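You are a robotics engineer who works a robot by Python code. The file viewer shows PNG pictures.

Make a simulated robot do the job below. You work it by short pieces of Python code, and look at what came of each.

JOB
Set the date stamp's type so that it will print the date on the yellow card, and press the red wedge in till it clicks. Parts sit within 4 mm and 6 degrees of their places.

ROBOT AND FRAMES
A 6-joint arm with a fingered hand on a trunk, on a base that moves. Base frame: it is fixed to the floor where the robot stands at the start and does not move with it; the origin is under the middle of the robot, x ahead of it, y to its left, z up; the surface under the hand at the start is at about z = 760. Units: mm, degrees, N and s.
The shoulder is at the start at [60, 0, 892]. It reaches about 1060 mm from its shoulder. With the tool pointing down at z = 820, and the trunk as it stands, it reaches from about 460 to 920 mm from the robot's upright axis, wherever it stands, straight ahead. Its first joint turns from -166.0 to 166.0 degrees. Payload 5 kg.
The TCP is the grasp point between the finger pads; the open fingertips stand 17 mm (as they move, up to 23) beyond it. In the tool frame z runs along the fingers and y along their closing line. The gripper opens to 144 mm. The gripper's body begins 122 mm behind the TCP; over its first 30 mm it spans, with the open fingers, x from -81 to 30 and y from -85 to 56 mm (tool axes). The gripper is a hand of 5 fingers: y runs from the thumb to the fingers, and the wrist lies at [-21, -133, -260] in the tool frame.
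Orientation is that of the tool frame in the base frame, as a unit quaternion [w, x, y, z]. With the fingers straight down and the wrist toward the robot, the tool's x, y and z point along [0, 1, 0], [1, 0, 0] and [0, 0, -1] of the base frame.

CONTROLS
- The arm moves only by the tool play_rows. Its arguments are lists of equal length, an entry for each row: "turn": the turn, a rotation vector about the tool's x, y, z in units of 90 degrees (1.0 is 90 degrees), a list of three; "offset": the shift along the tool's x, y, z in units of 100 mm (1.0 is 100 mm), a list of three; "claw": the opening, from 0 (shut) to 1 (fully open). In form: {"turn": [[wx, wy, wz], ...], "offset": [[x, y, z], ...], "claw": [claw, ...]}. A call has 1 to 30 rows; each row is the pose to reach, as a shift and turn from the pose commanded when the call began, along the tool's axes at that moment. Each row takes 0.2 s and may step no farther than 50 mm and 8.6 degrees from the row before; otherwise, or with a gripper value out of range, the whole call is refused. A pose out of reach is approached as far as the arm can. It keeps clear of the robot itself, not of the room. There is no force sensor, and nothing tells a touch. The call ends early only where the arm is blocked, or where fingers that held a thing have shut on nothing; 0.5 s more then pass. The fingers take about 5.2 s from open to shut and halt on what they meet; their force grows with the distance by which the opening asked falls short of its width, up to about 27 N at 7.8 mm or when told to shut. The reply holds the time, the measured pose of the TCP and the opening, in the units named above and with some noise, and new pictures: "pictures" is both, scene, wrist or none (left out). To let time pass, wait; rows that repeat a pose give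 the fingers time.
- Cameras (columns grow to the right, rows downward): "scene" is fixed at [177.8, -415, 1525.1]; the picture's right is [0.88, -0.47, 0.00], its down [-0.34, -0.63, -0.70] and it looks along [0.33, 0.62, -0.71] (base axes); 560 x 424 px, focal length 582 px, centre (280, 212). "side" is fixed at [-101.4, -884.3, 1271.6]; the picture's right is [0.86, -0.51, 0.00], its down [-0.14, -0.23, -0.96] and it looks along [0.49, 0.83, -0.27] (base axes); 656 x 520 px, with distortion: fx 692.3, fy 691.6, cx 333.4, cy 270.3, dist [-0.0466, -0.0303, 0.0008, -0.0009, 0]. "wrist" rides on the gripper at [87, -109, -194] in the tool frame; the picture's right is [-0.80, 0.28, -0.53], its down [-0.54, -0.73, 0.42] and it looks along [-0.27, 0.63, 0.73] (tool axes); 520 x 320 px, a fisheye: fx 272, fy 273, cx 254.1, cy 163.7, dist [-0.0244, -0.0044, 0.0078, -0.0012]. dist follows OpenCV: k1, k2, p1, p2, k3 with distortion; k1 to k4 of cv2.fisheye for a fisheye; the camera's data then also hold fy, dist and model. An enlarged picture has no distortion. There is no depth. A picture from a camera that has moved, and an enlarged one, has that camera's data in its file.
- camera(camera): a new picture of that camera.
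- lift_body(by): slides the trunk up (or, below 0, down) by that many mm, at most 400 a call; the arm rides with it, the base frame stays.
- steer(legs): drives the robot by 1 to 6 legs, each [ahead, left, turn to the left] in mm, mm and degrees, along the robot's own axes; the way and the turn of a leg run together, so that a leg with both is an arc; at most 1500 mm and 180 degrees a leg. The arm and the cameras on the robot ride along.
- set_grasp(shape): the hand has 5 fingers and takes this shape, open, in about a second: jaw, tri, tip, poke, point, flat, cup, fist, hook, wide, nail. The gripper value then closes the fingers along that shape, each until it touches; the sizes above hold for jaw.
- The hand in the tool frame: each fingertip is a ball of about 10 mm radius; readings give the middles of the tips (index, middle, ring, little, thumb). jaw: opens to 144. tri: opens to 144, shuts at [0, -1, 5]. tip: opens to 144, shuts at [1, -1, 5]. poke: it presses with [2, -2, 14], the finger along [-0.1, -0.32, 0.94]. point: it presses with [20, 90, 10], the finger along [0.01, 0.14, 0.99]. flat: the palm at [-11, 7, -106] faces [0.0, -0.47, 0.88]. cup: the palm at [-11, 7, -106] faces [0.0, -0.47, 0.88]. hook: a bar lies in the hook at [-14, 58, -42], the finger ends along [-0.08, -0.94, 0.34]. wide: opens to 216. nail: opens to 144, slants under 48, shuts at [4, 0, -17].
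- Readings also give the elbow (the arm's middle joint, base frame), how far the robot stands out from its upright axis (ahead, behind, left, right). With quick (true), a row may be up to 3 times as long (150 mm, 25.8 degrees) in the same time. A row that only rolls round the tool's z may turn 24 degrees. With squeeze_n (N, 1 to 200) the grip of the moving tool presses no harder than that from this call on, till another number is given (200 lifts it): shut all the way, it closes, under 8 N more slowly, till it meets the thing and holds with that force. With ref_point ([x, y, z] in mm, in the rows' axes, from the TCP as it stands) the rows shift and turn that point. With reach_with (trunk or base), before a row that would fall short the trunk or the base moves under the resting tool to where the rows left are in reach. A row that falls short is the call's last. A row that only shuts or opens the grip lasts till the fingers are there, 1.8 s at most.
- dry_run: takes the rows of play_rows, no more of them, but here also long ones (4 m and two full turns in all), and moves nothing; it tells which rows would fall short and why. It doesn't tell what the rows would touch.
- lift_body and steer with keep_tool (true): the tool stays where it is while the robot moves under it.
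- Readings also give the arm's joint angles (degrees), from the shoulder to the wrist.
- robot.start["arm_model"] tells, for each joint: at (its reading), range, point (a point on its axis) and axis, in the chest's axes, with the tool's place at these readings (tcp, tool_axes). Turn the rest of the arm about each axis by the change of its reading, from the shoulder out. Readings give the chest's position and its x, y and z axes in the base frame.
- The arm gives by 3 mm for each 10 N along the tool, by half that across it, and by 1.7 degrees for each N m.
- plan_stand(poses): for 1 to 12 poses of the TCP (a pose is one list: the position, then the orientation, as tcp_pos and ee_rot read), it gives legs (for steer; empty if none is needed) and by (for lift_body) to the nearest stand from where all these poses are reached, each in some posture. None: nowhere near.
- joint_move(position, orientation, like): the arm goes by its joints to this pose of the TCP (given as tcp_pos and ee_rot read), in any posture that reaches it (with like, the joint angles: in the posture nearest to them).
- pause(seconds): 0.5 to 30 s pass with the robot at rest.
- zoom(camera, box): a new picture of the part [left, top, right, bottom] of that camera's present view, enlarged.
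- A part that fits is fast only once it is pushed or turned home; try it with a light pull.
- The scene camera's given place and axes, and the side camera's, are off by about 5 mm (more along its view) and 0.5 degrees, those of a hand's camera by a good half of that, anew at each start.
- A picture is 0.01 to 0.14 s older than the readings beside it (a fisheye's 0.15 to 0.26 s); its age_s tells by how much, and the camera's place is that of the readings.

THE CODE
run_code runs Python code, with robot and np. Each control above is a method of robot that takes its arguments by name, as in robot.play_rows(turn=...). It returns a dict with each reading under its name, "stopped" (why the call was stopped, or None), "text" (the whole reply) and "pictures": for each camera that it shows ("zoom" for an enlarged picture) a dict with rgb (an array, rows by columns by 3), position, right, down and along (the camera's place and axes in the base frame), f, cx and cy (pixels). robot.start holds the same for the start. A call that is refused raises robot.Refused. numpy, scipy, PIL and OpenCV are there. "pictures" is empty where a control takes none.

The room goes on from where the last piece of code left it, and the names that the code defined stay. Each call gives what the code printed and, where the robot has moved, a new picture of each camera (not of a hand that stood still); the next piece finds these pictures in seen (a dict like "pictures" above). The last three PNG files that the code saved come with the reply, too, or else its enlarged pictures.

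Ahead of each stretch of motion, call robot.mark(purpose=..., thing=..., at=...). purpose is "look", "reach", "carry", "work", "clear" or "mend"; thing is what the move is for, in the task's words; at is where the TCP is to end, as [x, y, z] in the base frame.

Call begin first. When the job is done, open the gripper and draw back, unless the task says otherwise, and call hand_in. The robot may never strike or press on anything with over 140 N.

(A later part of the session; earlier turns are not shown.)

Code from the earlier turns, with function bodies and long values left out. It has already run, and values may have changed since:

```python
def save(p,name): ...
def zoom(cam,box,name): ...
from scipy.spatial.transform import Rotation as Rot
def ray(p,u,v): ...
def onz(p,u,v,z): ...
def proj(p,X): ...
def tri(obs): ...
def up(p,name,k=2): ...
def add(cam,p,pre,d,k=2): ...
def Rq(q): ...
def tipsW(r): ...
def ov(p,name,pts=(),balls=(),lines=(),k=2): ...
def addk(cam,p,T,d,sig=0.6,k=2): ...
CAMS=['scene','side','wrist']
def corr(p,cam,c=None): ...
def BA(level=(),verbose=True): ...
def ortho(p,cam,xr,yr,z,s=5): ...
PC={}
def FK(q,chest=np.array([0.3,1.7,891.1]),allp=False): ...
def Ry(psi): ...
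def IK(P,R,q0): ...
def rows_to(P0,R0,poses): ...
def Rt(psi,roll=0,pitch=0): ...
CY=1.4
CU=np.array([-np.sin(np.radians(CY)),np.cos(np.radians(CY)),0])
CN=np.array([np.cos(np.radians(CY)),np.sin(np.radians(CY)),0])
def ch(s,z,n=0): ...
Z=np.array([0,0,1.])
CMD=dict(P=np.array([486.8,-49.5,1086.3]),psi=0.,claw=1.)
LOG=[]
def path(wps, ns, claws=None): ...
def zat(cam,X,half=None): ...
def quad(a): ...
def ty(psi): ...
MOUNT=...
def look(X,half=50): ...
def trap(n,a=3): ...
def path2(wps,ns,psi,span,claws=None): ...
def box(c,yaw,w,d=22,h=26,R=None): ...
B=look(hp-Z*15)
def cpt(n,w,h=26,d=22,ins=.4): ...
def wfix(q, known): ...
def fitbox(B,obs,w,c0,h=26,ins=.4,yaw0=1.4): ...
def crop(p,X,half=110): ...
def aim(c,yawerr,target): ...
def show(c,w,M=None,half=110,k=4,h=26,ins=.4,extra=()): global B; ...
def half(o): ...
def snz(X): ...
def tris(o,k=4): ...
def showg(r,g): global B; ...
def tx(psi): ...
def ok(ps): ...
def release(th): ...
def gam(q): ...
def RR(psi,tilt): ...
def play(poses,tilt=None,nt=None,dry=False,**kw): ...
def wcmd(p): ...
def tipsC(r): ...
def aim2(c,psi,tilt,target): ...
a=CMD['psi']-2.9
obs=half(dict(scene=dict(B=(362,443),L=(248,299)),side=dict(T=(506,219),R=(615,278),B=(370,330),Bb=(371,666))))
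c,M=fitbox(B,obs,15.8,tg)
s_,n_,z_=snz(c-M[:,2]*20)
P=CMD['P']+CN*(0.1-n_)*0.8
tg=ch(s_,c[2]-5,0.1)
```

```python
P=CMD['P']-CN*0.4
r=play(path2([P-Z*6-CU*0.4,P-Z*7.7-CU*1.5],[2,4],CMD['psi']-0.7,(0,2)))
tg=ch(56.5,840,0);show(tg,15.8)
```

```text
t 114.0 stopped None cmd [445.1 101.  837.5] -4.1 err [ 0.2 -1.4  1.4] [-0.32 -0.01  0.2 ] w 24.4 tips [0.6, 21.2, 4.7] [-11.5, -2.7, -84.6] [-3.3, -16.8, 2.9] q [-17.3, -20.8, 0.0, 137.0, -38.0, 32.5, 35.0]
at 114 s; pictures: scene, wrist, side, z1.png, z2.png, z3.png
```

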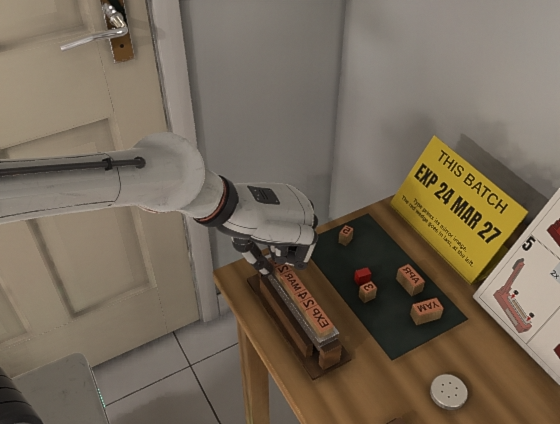

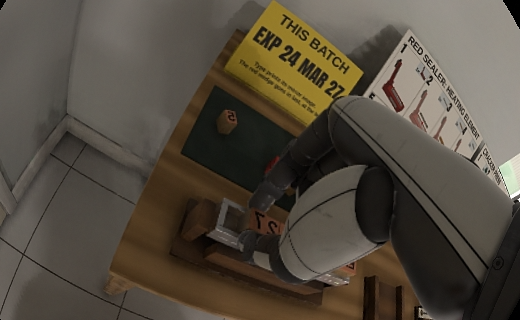

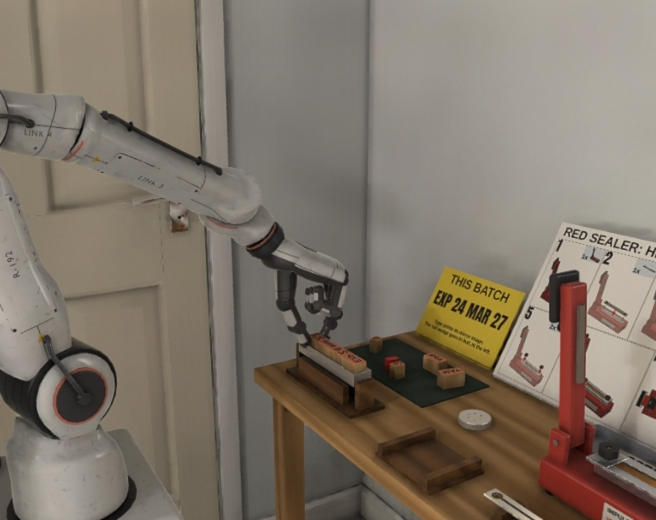

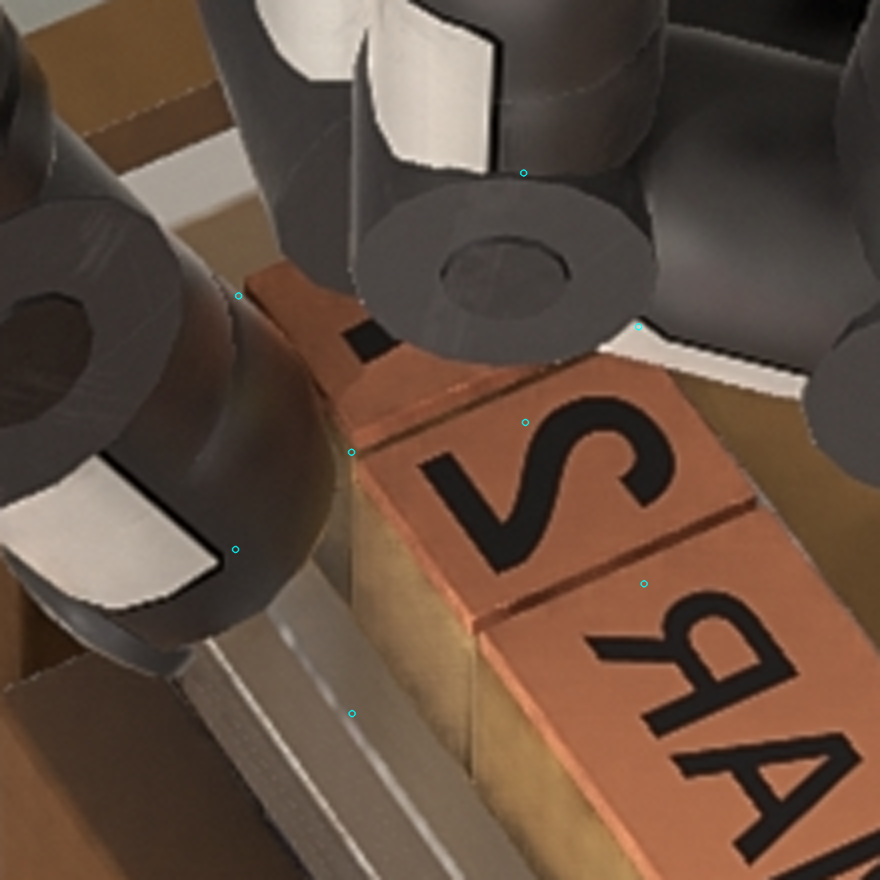

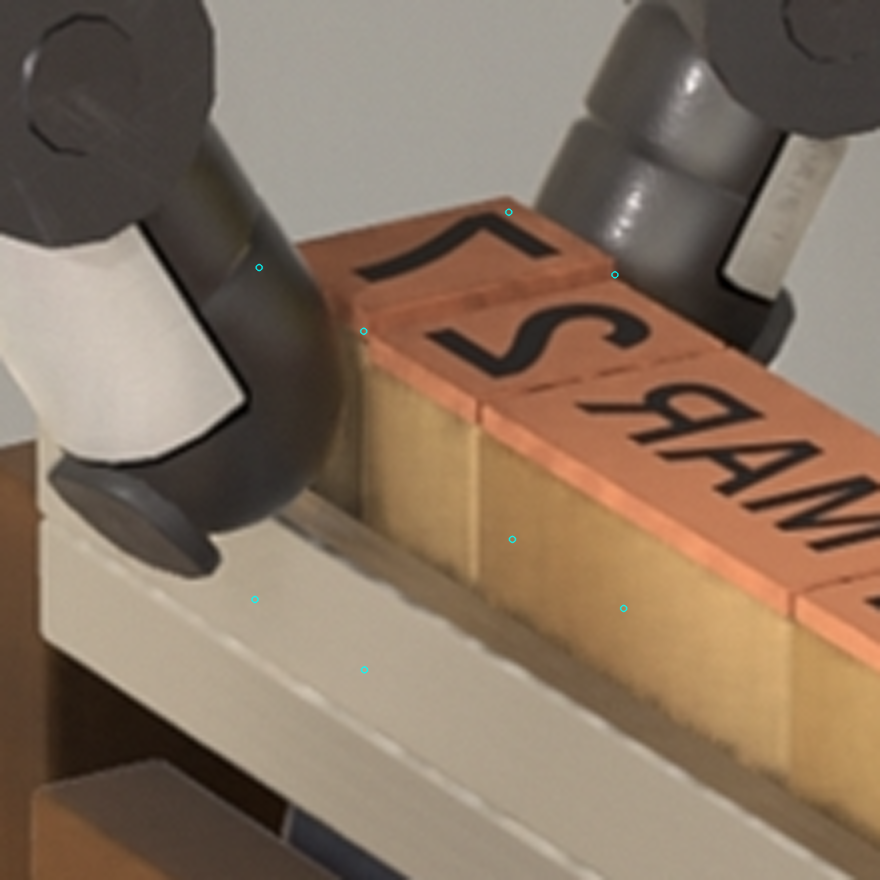

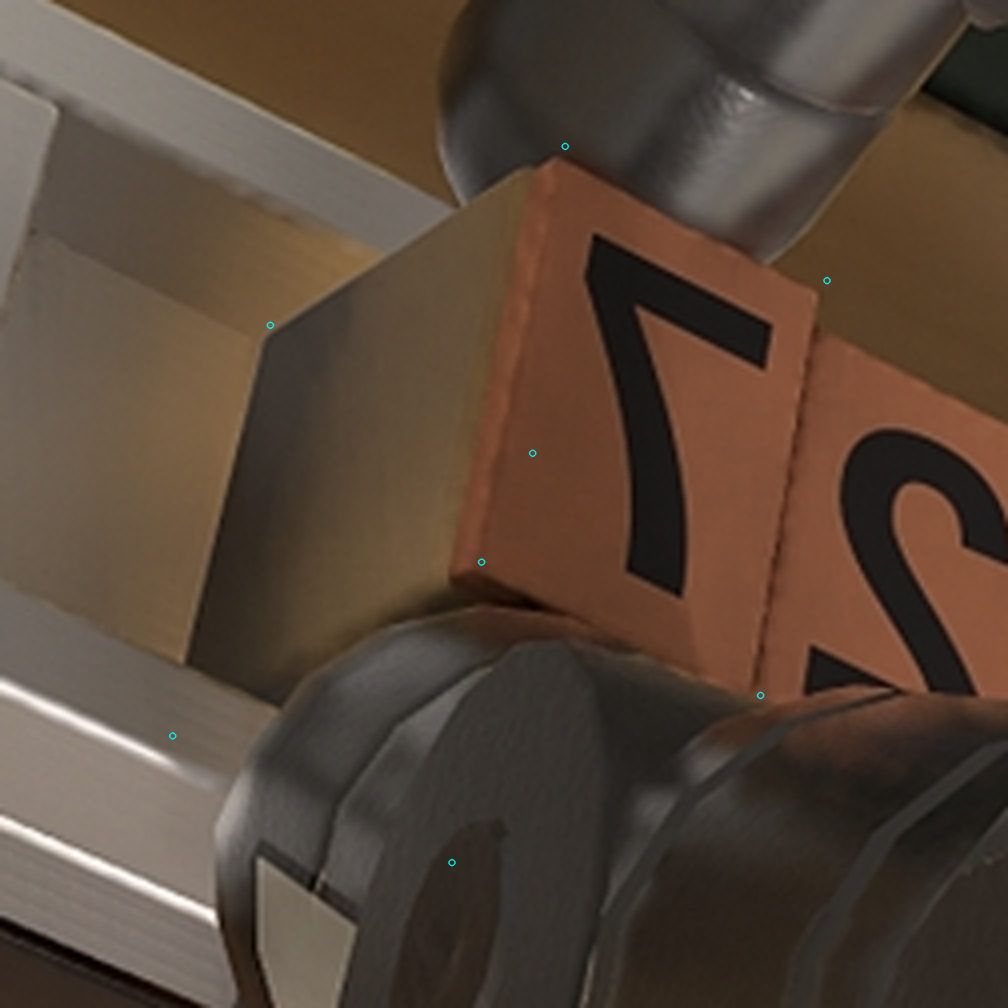

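```python
robot.mark(purpose='clear',thing='type 7',at=list(CMD['P']))
r=play([(CMD['P'],CMD['psi'],0.24)])
g=PC['W'][0].copy();g[2]=784.6;a=-6.5;gp=g.copy()
robot.mark(purpose='reach',thing='red wedge',at=list(gp))
p0=CMD['P'].copy()
r=play(path2([p0+Z*29,p0*[.5,.5,0]+gp*[.5,.5,0]+Z*868,gp+[-4,1,36],gp+Z*17,gp],[3,6,10,12,15],a,(3,10),claws=[(4,0.38),(11,0.38),(15,0.26)]),tilt=0.,nt=(2,8),dry=True)
showg(r,g-Z*10)
q=corr(zat('side',ch(10,835)),'side');ov(q,'z1.png',pts=quad('C'))
```

```text
t 115.5 stopped None cmd [445.1 101.  837.5] -4.1 err [-0.5 -0.9  0.5] [-0.32 -0.01  0.2 ] w 32.0 tips [-0.2, 27.1, 6.5] [-11.7, -4.7, -76.1] [-1.3, -27.9, 3.7] q [-17.1, -20.7, 0.0, 137.1, -37.9, 32.4, 34.9]
t 119.0 stopped None cmd [581.7  55.3 784.6] -6.5 err [ 1.3 -3.   1.8] [-0.08  0.09  0.34] w 42.5 tips [-0.6, 29.1, 5.1] [-11.7, -6.0, -67.7] [0.0, -30.5, 2.6] q [-6.1, 5.9, 0.0, 117.6, -26.9, 24.9, 22.8]
at 119 s; pictures: scene, wrist, side, z2.png, z3.png, z1.png
```

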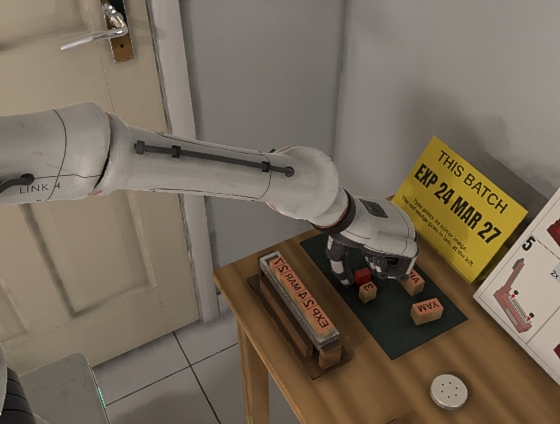

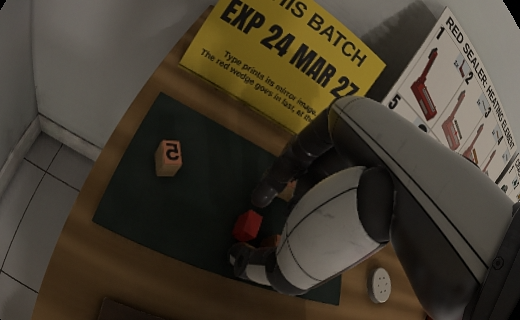

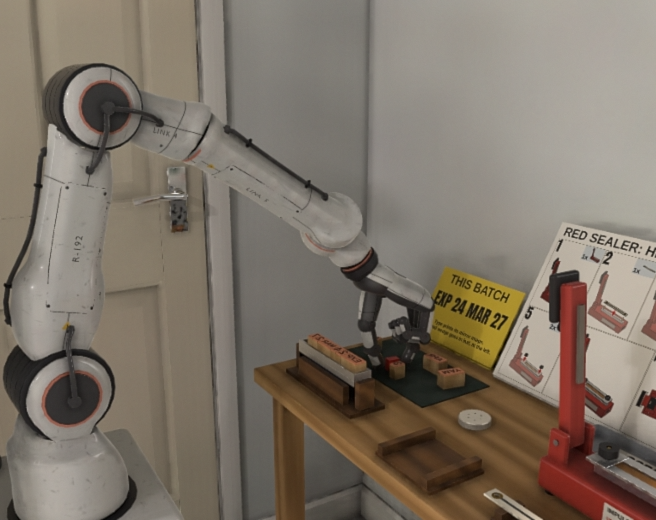

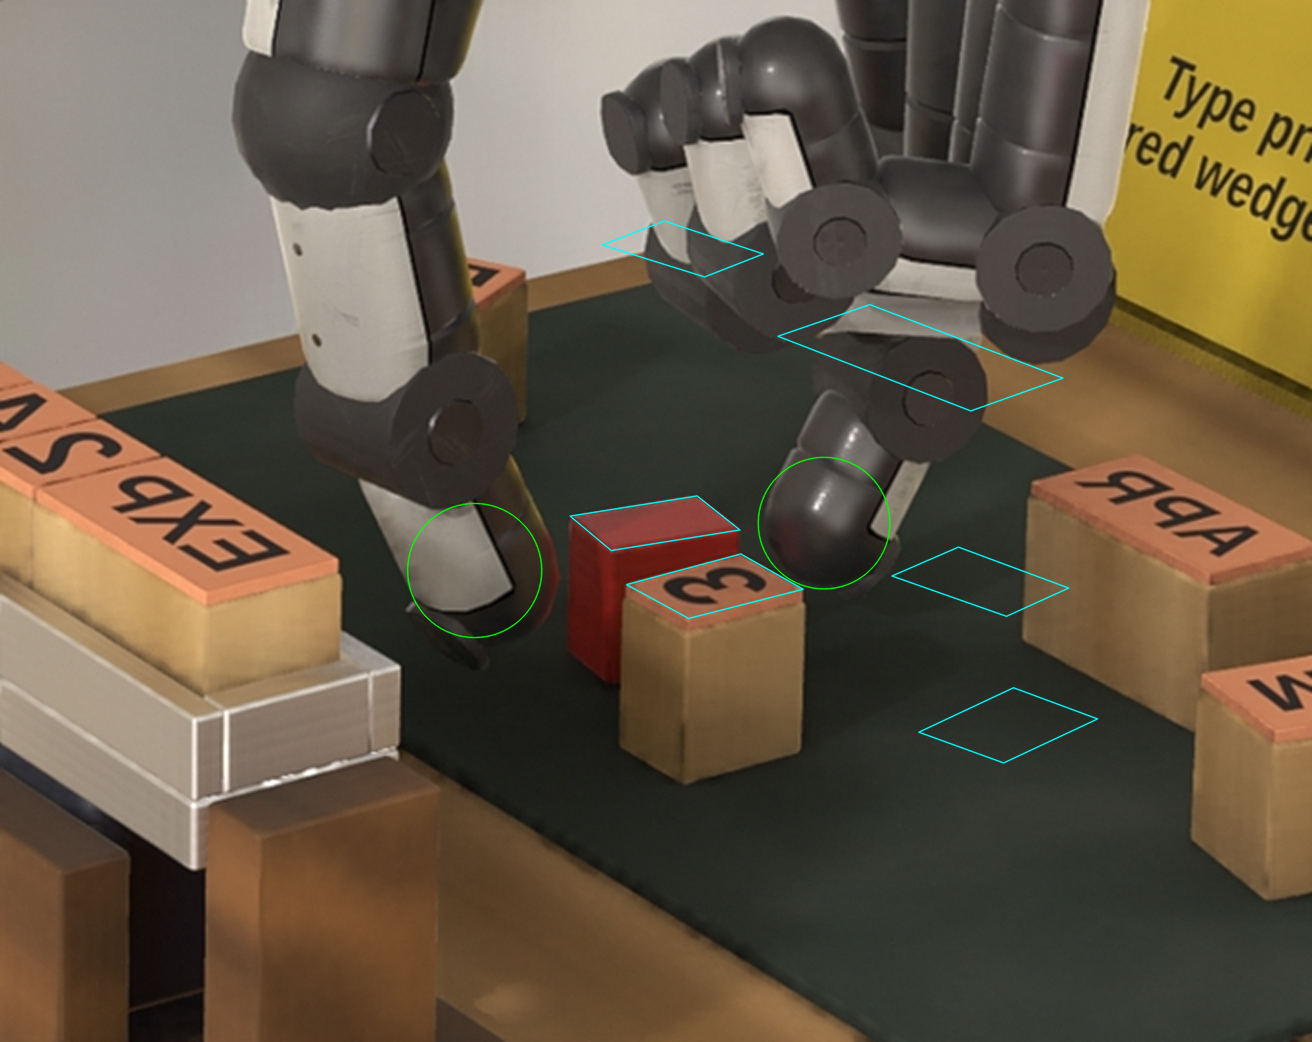

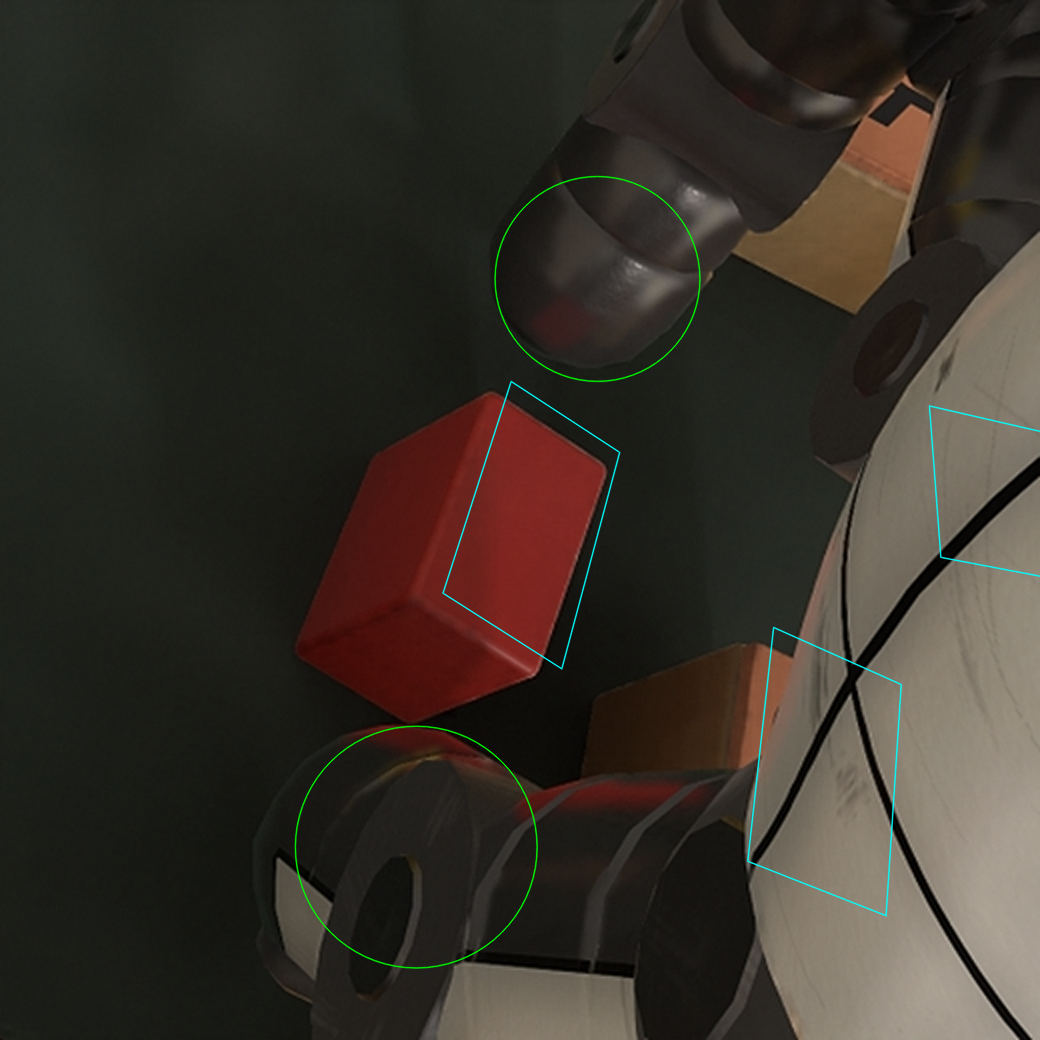

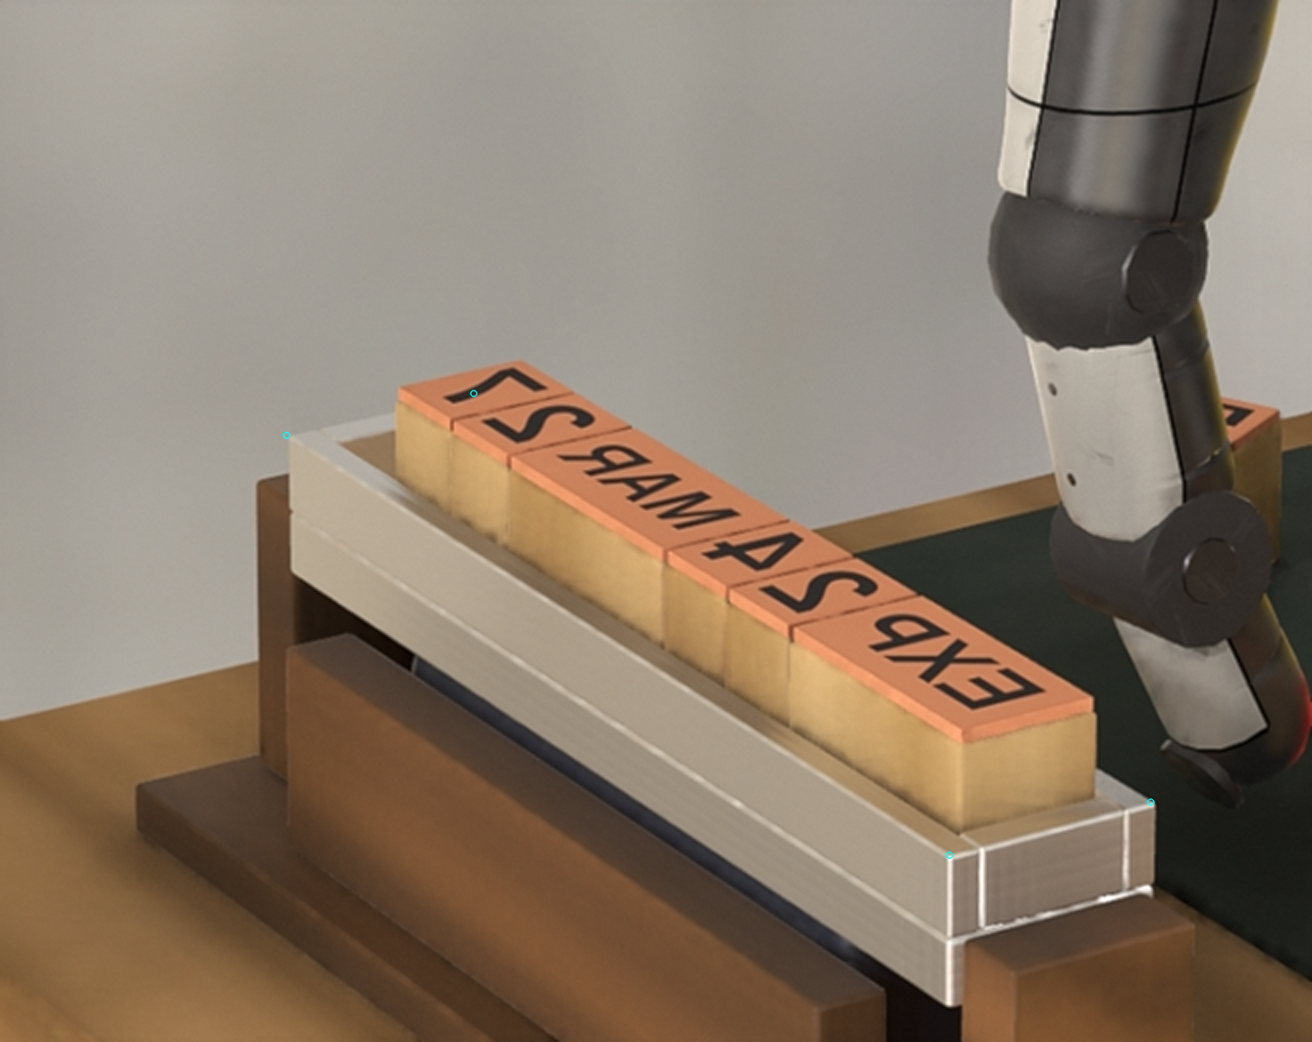

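```python
gp=gp+1.0*tx(a)-Z*0.6
r=play([(gp,a,0.2),(gp,a,0.0)],squeeze_n=8)
assert 15<r['gripper_width']<28 and abs(r['fingertips'][0][0])<4 and 34<r['fingertips'][0][1]-r['fingertips'][4][1]<42
hp=ch(75,850,-0.3)
robot.mark(purpose='carry',thing='red wedge',at=list(ch(73.8,839)))
r=play(path2([gp+[-2,0,42],(gp+hp)/2*[1,1,0]+Z*868+[0,6,0],ch(79,869,4),hp],[3,7,12,15],1.4,(3,12)),dry=True)
tg=ch(75,850.5,0);show(tg,14,h=22,ins=.3)
```

```text
t 120.7 stopped None cmd [581.8  56.3 784. ] -6.5 err [ 0.9 -1.   1. ] [-0.08  0.09  0.34] w 19.7 tips [2.2, 15.8, 5.1] [-12.4, -5.0, -74.2] [-0.8, -21.6, 4.4] q [-6.3, 6.0, 0.0, 117.5, -27.2, 24.8, 23.3]
t 124.2 stopped None cmd [446.7 117.8 850. ] 1.4 err [-1.4 -1.7  0.8] [ 0.16  0.   -0.1 ] w 19.9 tips [2.2, 15.8, 5.1] [-12.8, -4.0, -83.7] [-0.8, -21.6, 4.4] q [-16.8, -18.6, 0.0, 132.2, -27.0, 36.8, 18.4]
at 124 s; pictures: scene, wrist, side, z1.png, z2.png, z3.png
```

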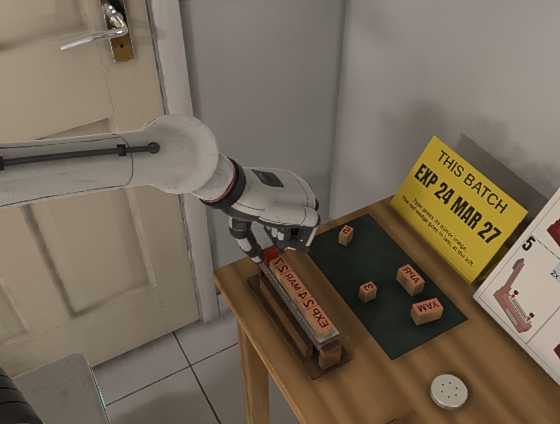

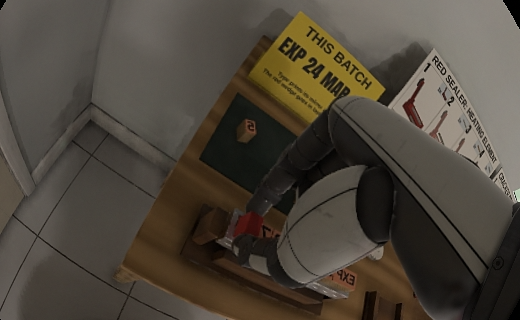

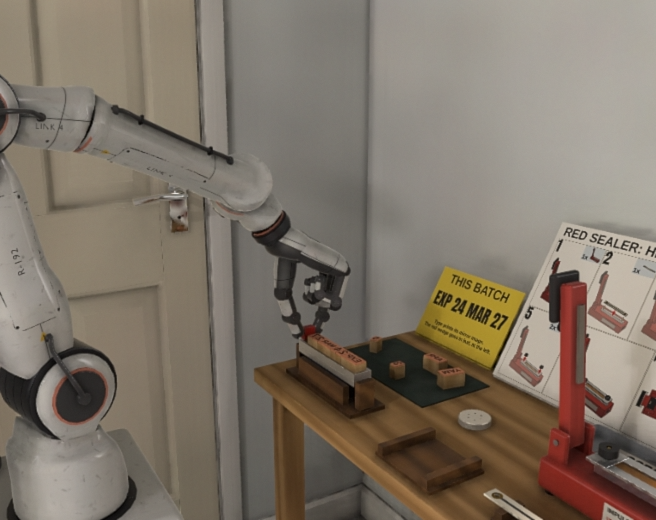

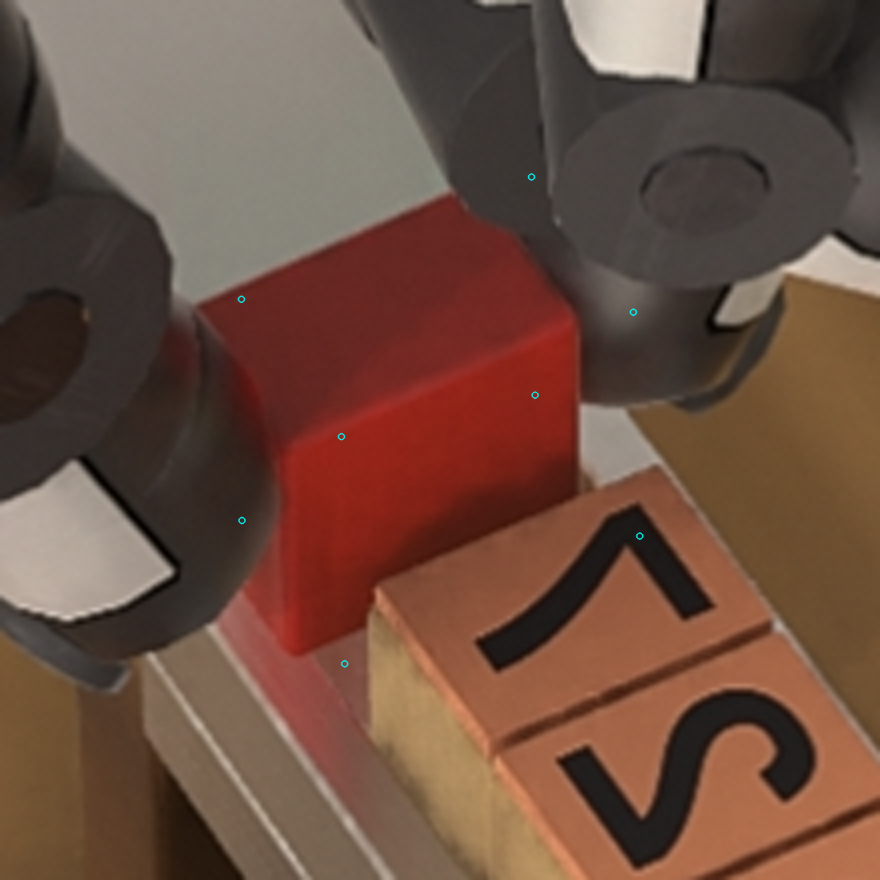

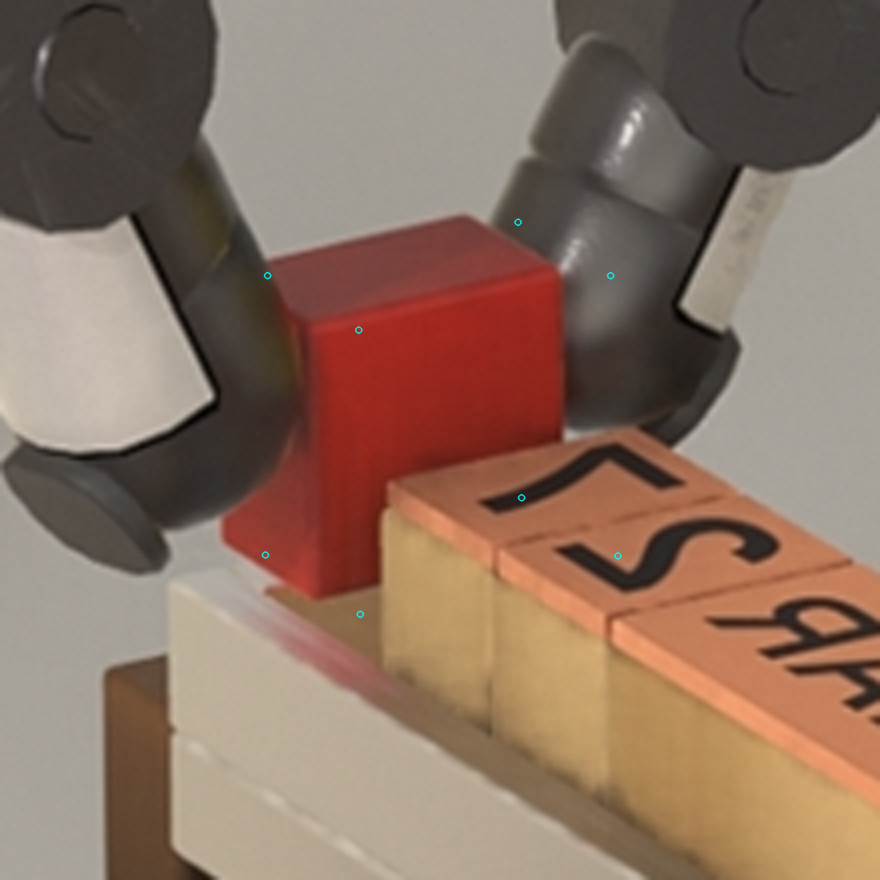

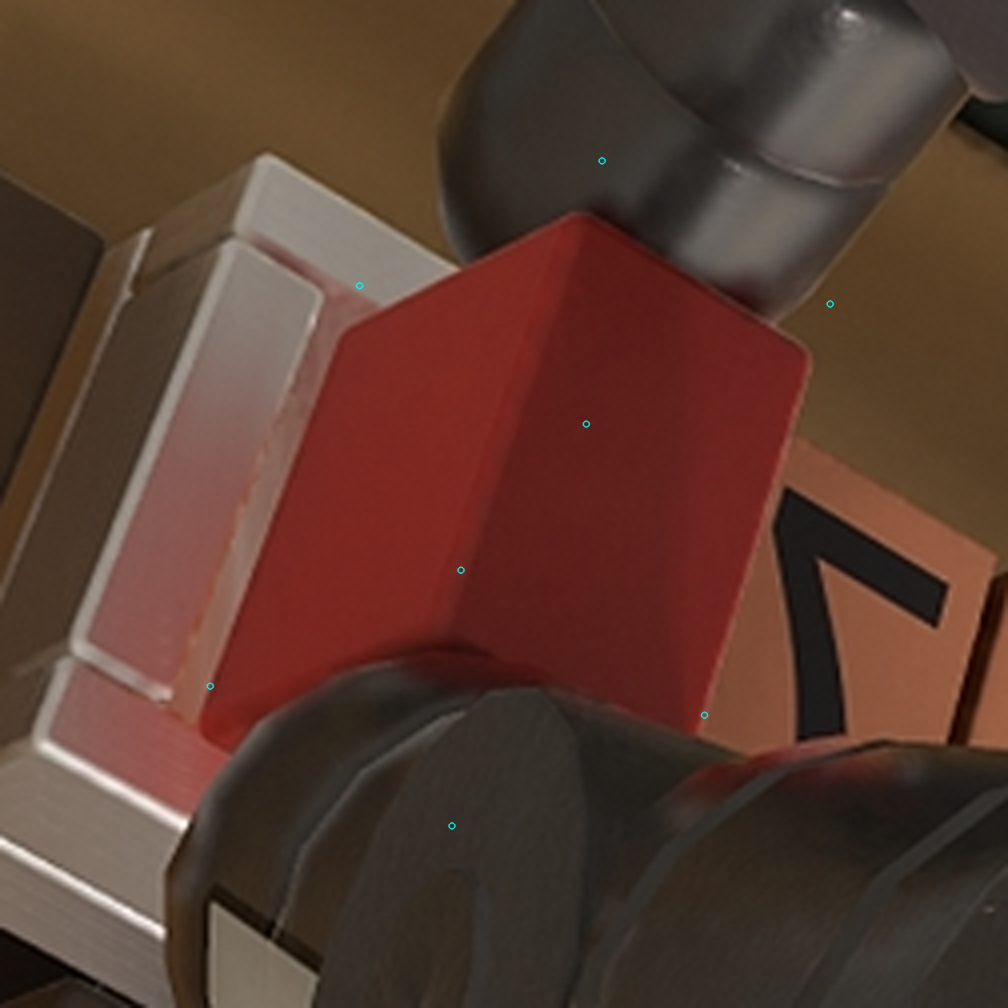

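```python
obs=half(dict(scene=dict(B=(288,445),L=(196,305),R=(576,312),Bb=(296,657)),side=dict(T=(465,213),R=(560,268),B=(313,326),Bb=(318,599),Lb=(221,538))))
c,M=fitbox(B,obs,13.8,tg,h=22,ins=.25)
tris(dict(scene=dict(T=(658,465),L=(376,588)),side=dict(T=(634,426),L=(388,482))))
s_,n_,z_=snz(c-M[:,2]*20);ye=np.degrees(np.arctan2(M[1,0],M[0,0]))-CY
assert abs(ye)<6 and abs(n_)<4.5
a=CMD['psi']-ye
P=aim2(c-M[:,2]*20,a,0,ch(73.6,828.6,0.15))
r=play(path2([P],[2],a,(0,2)))
tg=ch(73.6,848.6,0.15);show(tg,13.8,h=22,ins=.25)
```

```text
top s,n,z [ 75.56  -3.65 851.78] bottom [ 76.27  -3.44 829.79] yaw,about n,about s [ 1.5  1.8 -0.5] rms 0.25
T [ 63.97  10.07 840.2 ] [0. 0.]
L [ 63.98 -10.74 840.1 ] [0.1 0.1]
t 124.8 stopped None cmd [450.3 115.2 846.8] -0.0806 err [-1.6 -1.6  1.3] [0.16 0.16 0.24] w 19.9 tips [2.2, 15.8, 5.1] [-12.8, -4.0, -83.7] [-0.8, -21.6, 4.4] q [-16.6, -17.8, 0.0, 131.9, -28.0, 36.6, 20.0]
at 125 s; pictures: scene, wrist, side, z1.png, z2.png, z3.png
```

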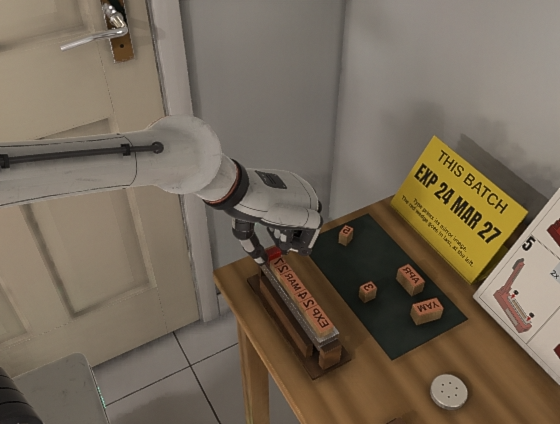

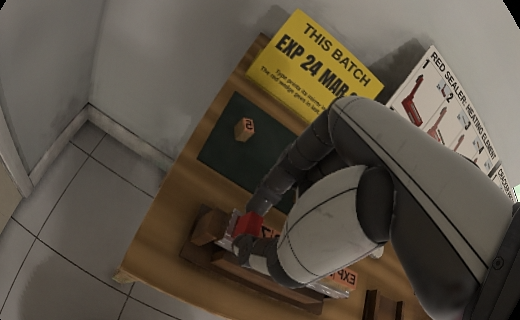

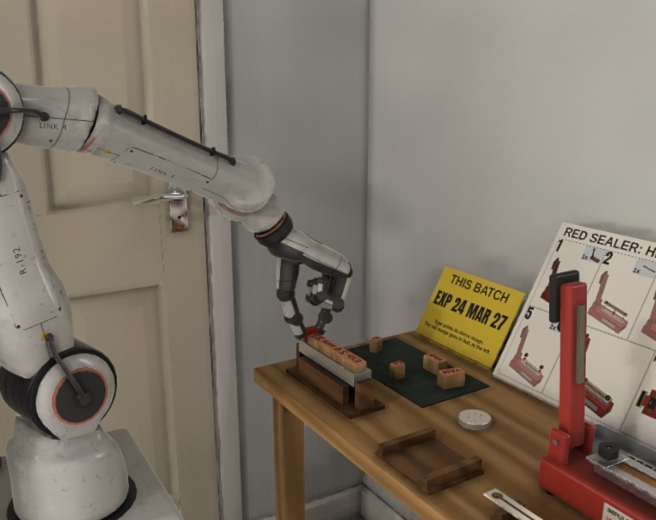

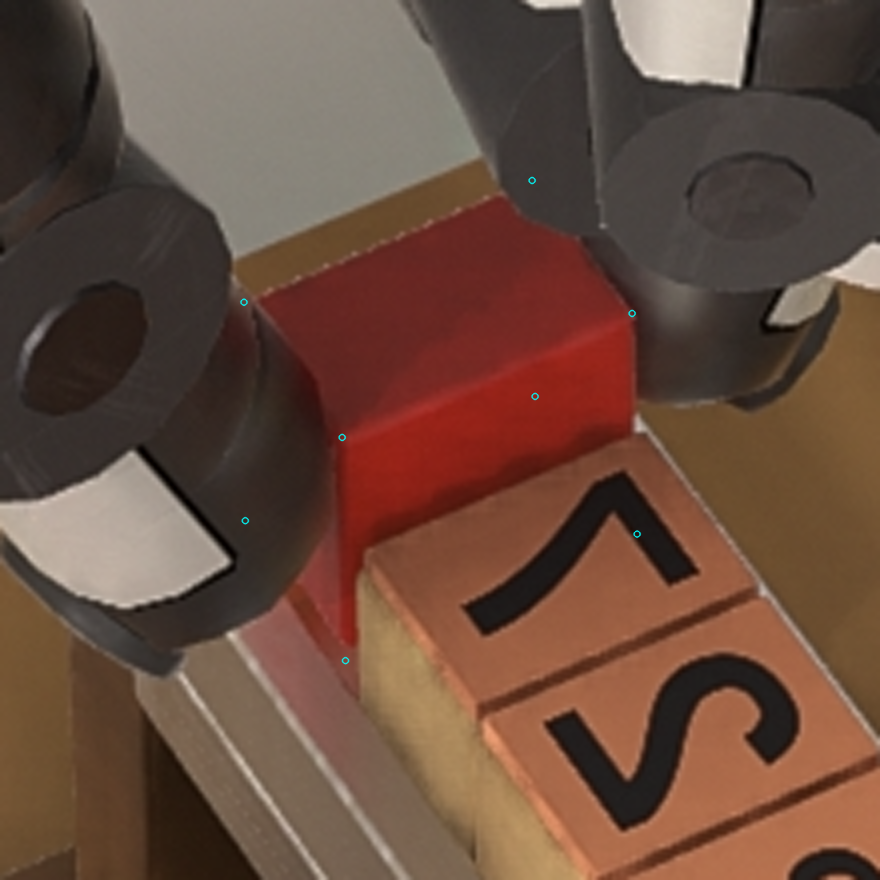

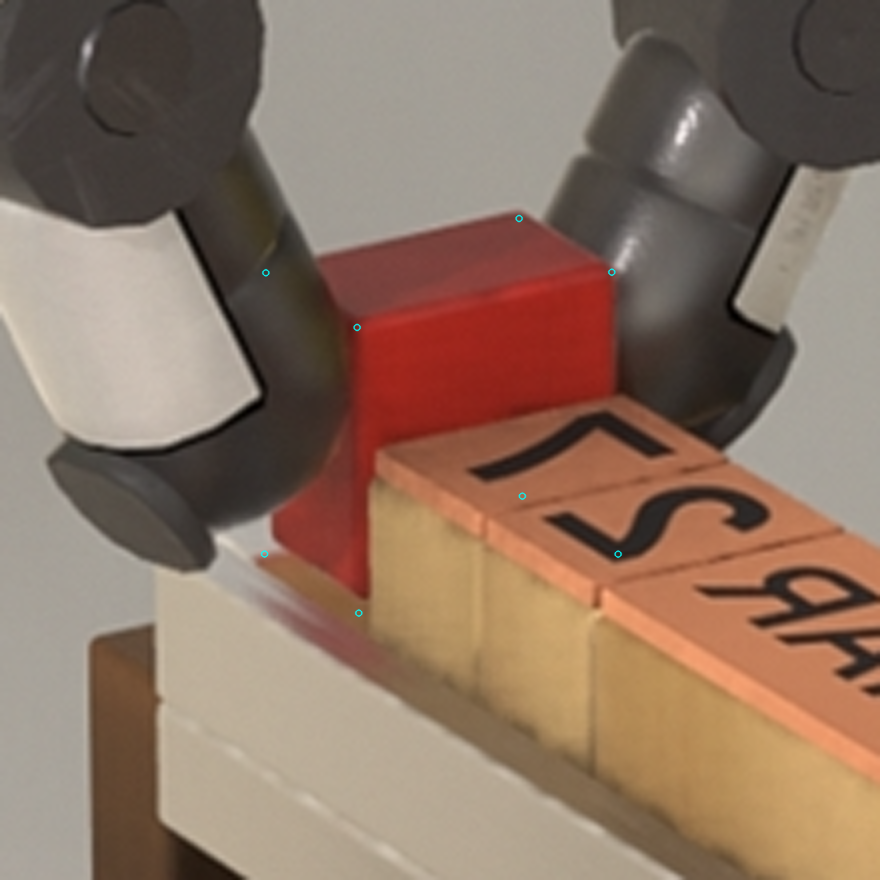

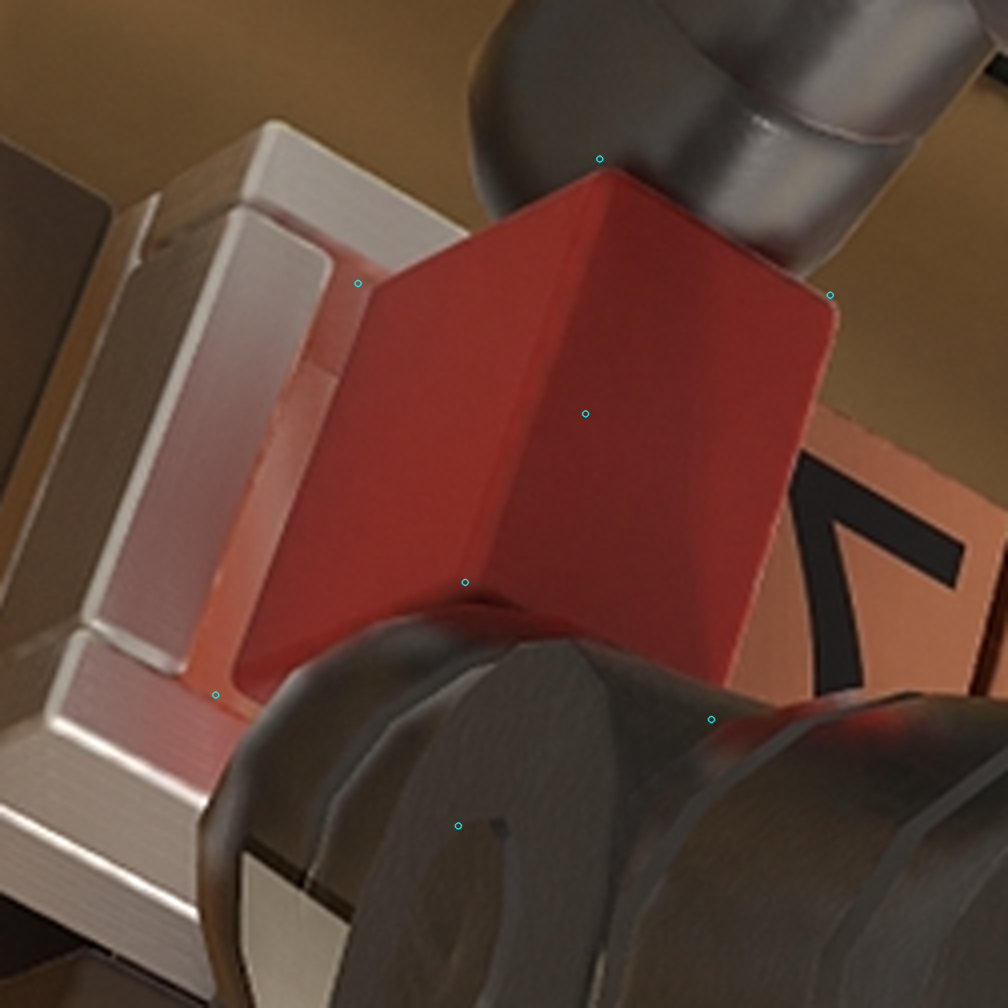

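```python
obs=half(dict(scene=dict(B=(343,436),L=(256,299),R=(632,309),Bb=(350,648)),side=dict(T=(521,209),R=(613,266),B=(360,322),Lb=(272,536))))
c,M=fitbox(B,obs,13.8,tg,h=22,ins=.25)
s_,n_,z_=snz(c-M[:,2]*18)
assert abs(n_)<1.0
P=CMD['P']+CN*(0.1-n_)*0.8
r=play(path2([P-Z*1,P-Z*8],[1,4],CMD['psi'],(0,2)))
tg=ch(s_,c[2]-8,0.1);show(tg,13.8,h=22,ins=.25)
```

```text
top s,n,z [ 73.18   0.2  849.39] bottom [ 73.78   0.45 827.4 ] yaw,about n,about s [-0.2  1.6 -0.6] rms 0.2
t 126.1 stopped None cmd [450.1 115.2 838.8] -0.0806 err [-1.1 -0.5  1. ] [ 0.16  0.16 -0.24] w 17.2 tips [0.7, 16.7, 5.9] [-11.3, -4.2, -83.9] [0.5, -20.7, 4.3] q [-16.9, -17.3, 0.0, 132.7, -29.4, 35.3, 22.6]
at 126 s; pictures: scene, wrist, side, z1.png, z2.png, z3.png
```

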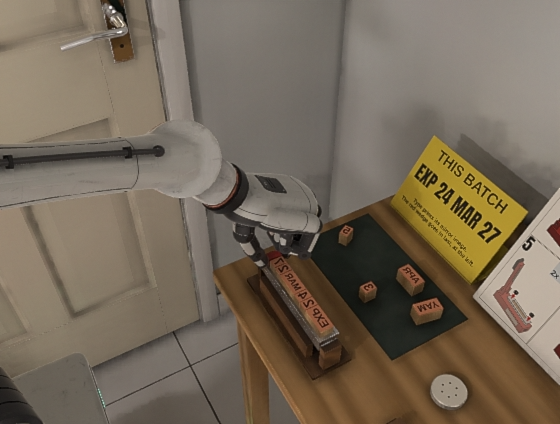

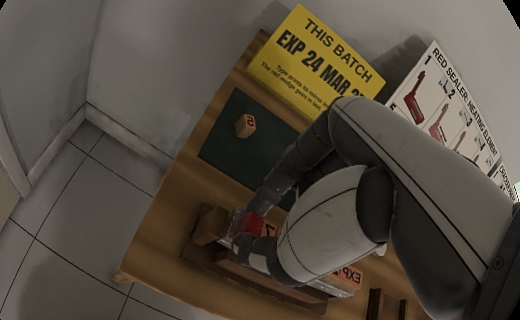

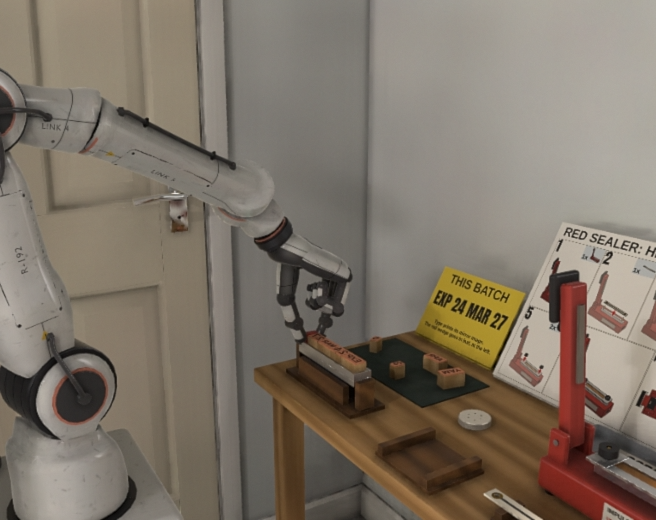

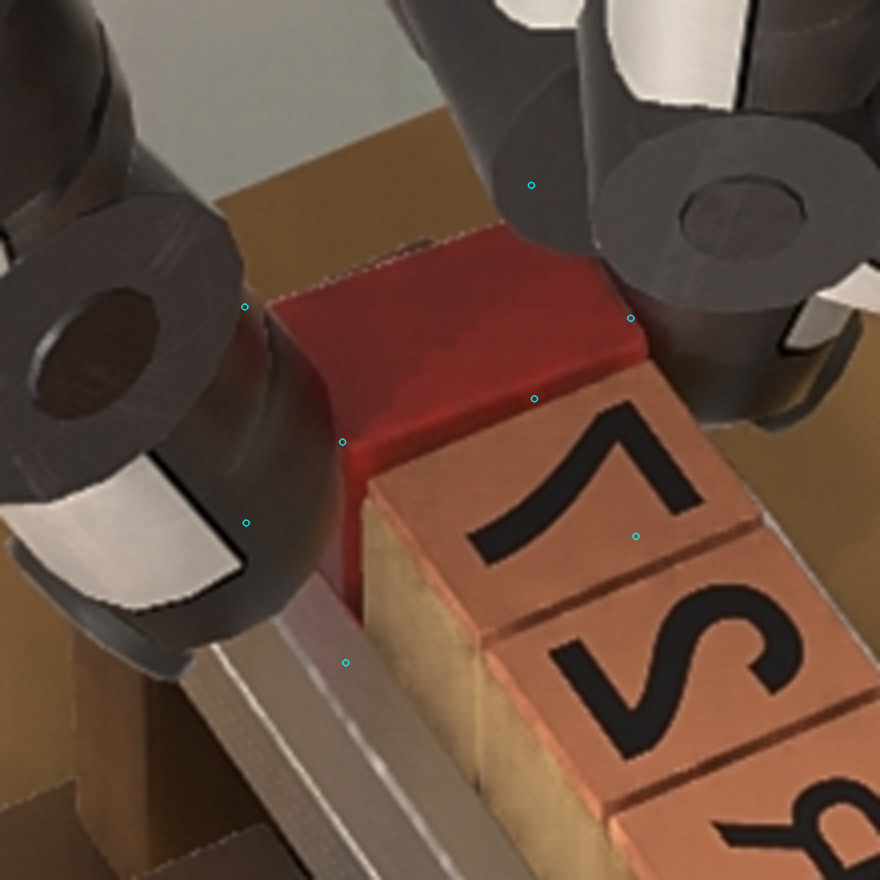

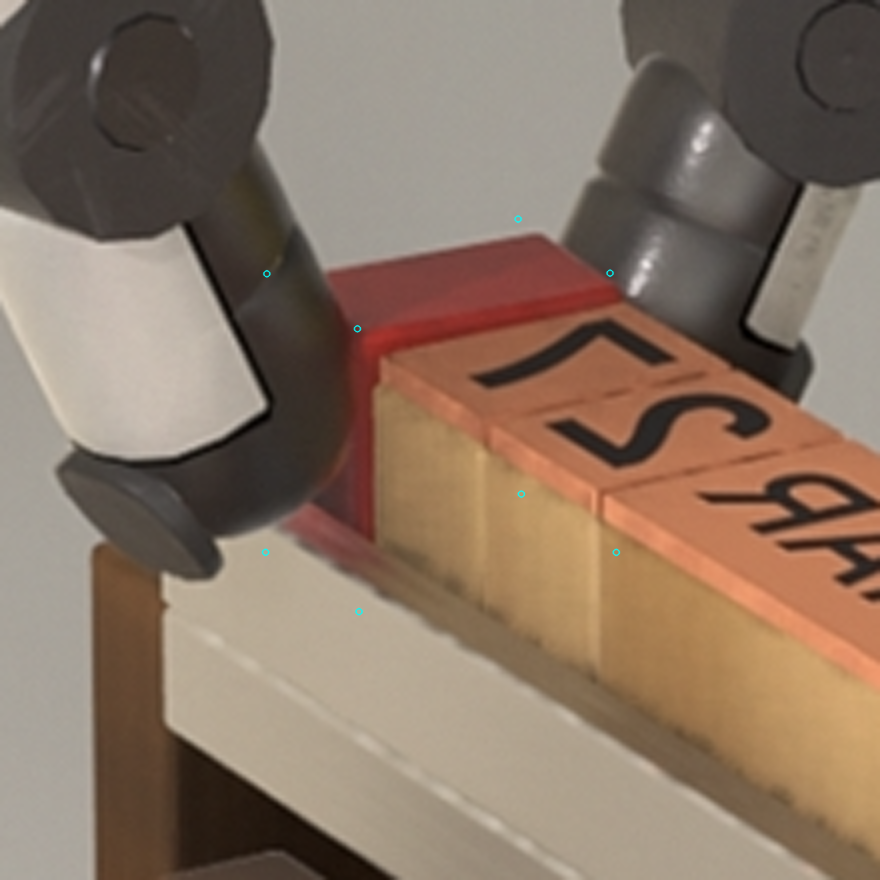

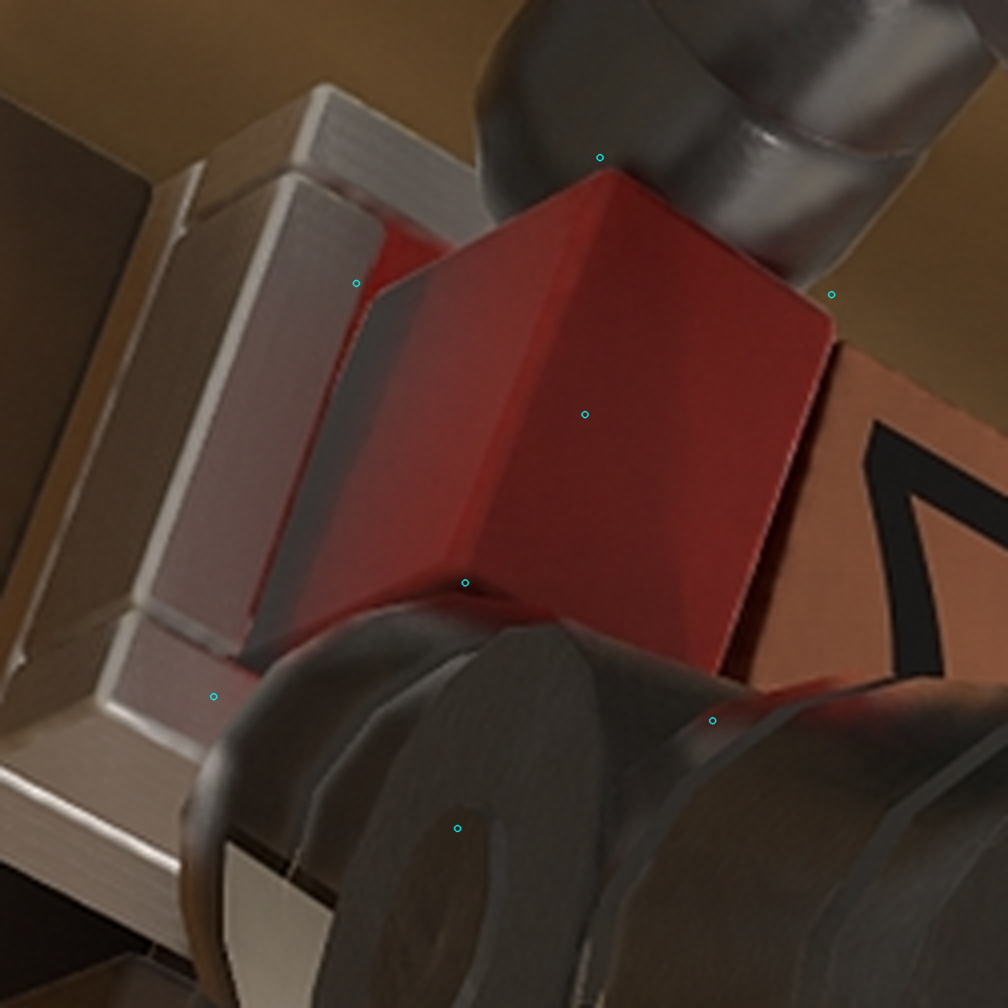

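```python
robot.mark(purpose='clear',thing='red wedge',at=list(CMD['P']+Z*30))
p0=CMD['P'].copy()
r=play([(p0,CMD['psi'],0.24)])
r=play(path2([p0+Z*30],[4],CMD['psi'],(0,2)))
robot.mark(purpose='reach',thing='red wedge',at=list(ch(72.5,856,2)))
r=robot.set_grasp(shape='poke');CMD['claw']=1.0;print(r['text'])
tg=ch(73.3,840,0.1);show(tg,13.8,h=22,ins=.25)
```

```text
t 127.6 stopped None cmd [450.1 115.2 838.8] -0.0806 err [-1.1 -0.9  0.5] [ 0.16  0.16 -0.24] w 36.2 tips [0.6, 27.9, 6.6] [-12.7, -8.6, -70.1] [-0.2, -29.1, 4.1] q [-16.8, -17.3, 0.0, 132.7, -29.3, 35.3, 22.5]
t 128.9 stopped None cmd [450.1 115.2 868.8] -0.0806 err [ 0.2 -1.8  2.1] [ 0.16  0.16 -0.24] w 35.7 tips [0.6, 27.9, 6.6] [-11.7, -5.0, -67.1] [-0.2, -29.1, 4.1] q [-16.8, -19.1, 0.0, 129.7, -28.2, 40.6, 18.0]
t: 130.5
tcp_pos: [449.9, 113.2, 870.9]
ee_rot: [-0.001, 0.709, 0.705, -0.001]
gripper_width: 0.0
shape: poke
fingertips: [[1.8, 8.1, 7.2], [-13.1, -4.5, -59.8], [-34.7, -10.1, -74.1], [-54.8, -12.6, -80.0], [13.8, 0.2, -56.2]]
joint angles: [-16.8, -19.1, 0.0, 129.7, -28.4, 40.6, 18.1]
elbow: [-64.2, -23.2, 1236.5]
trunk travel left (down, up): [-301.0, 289.0]
robot x, y, heading: [-49.8, 1.4, -0.3]
stands out: [562.0, 319.0, 319.0, 319.0]
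chest position: [-50.0, 0.2, 891.5]
chest axes: [[1.0, 0.0, -0.0002], [0.0, 1.0, -0.0006], [0.0002, 0.0006, 1.0]]
at 130 s; pictures: scene, wrist, side, z1.png, z2.png, z3.png
```

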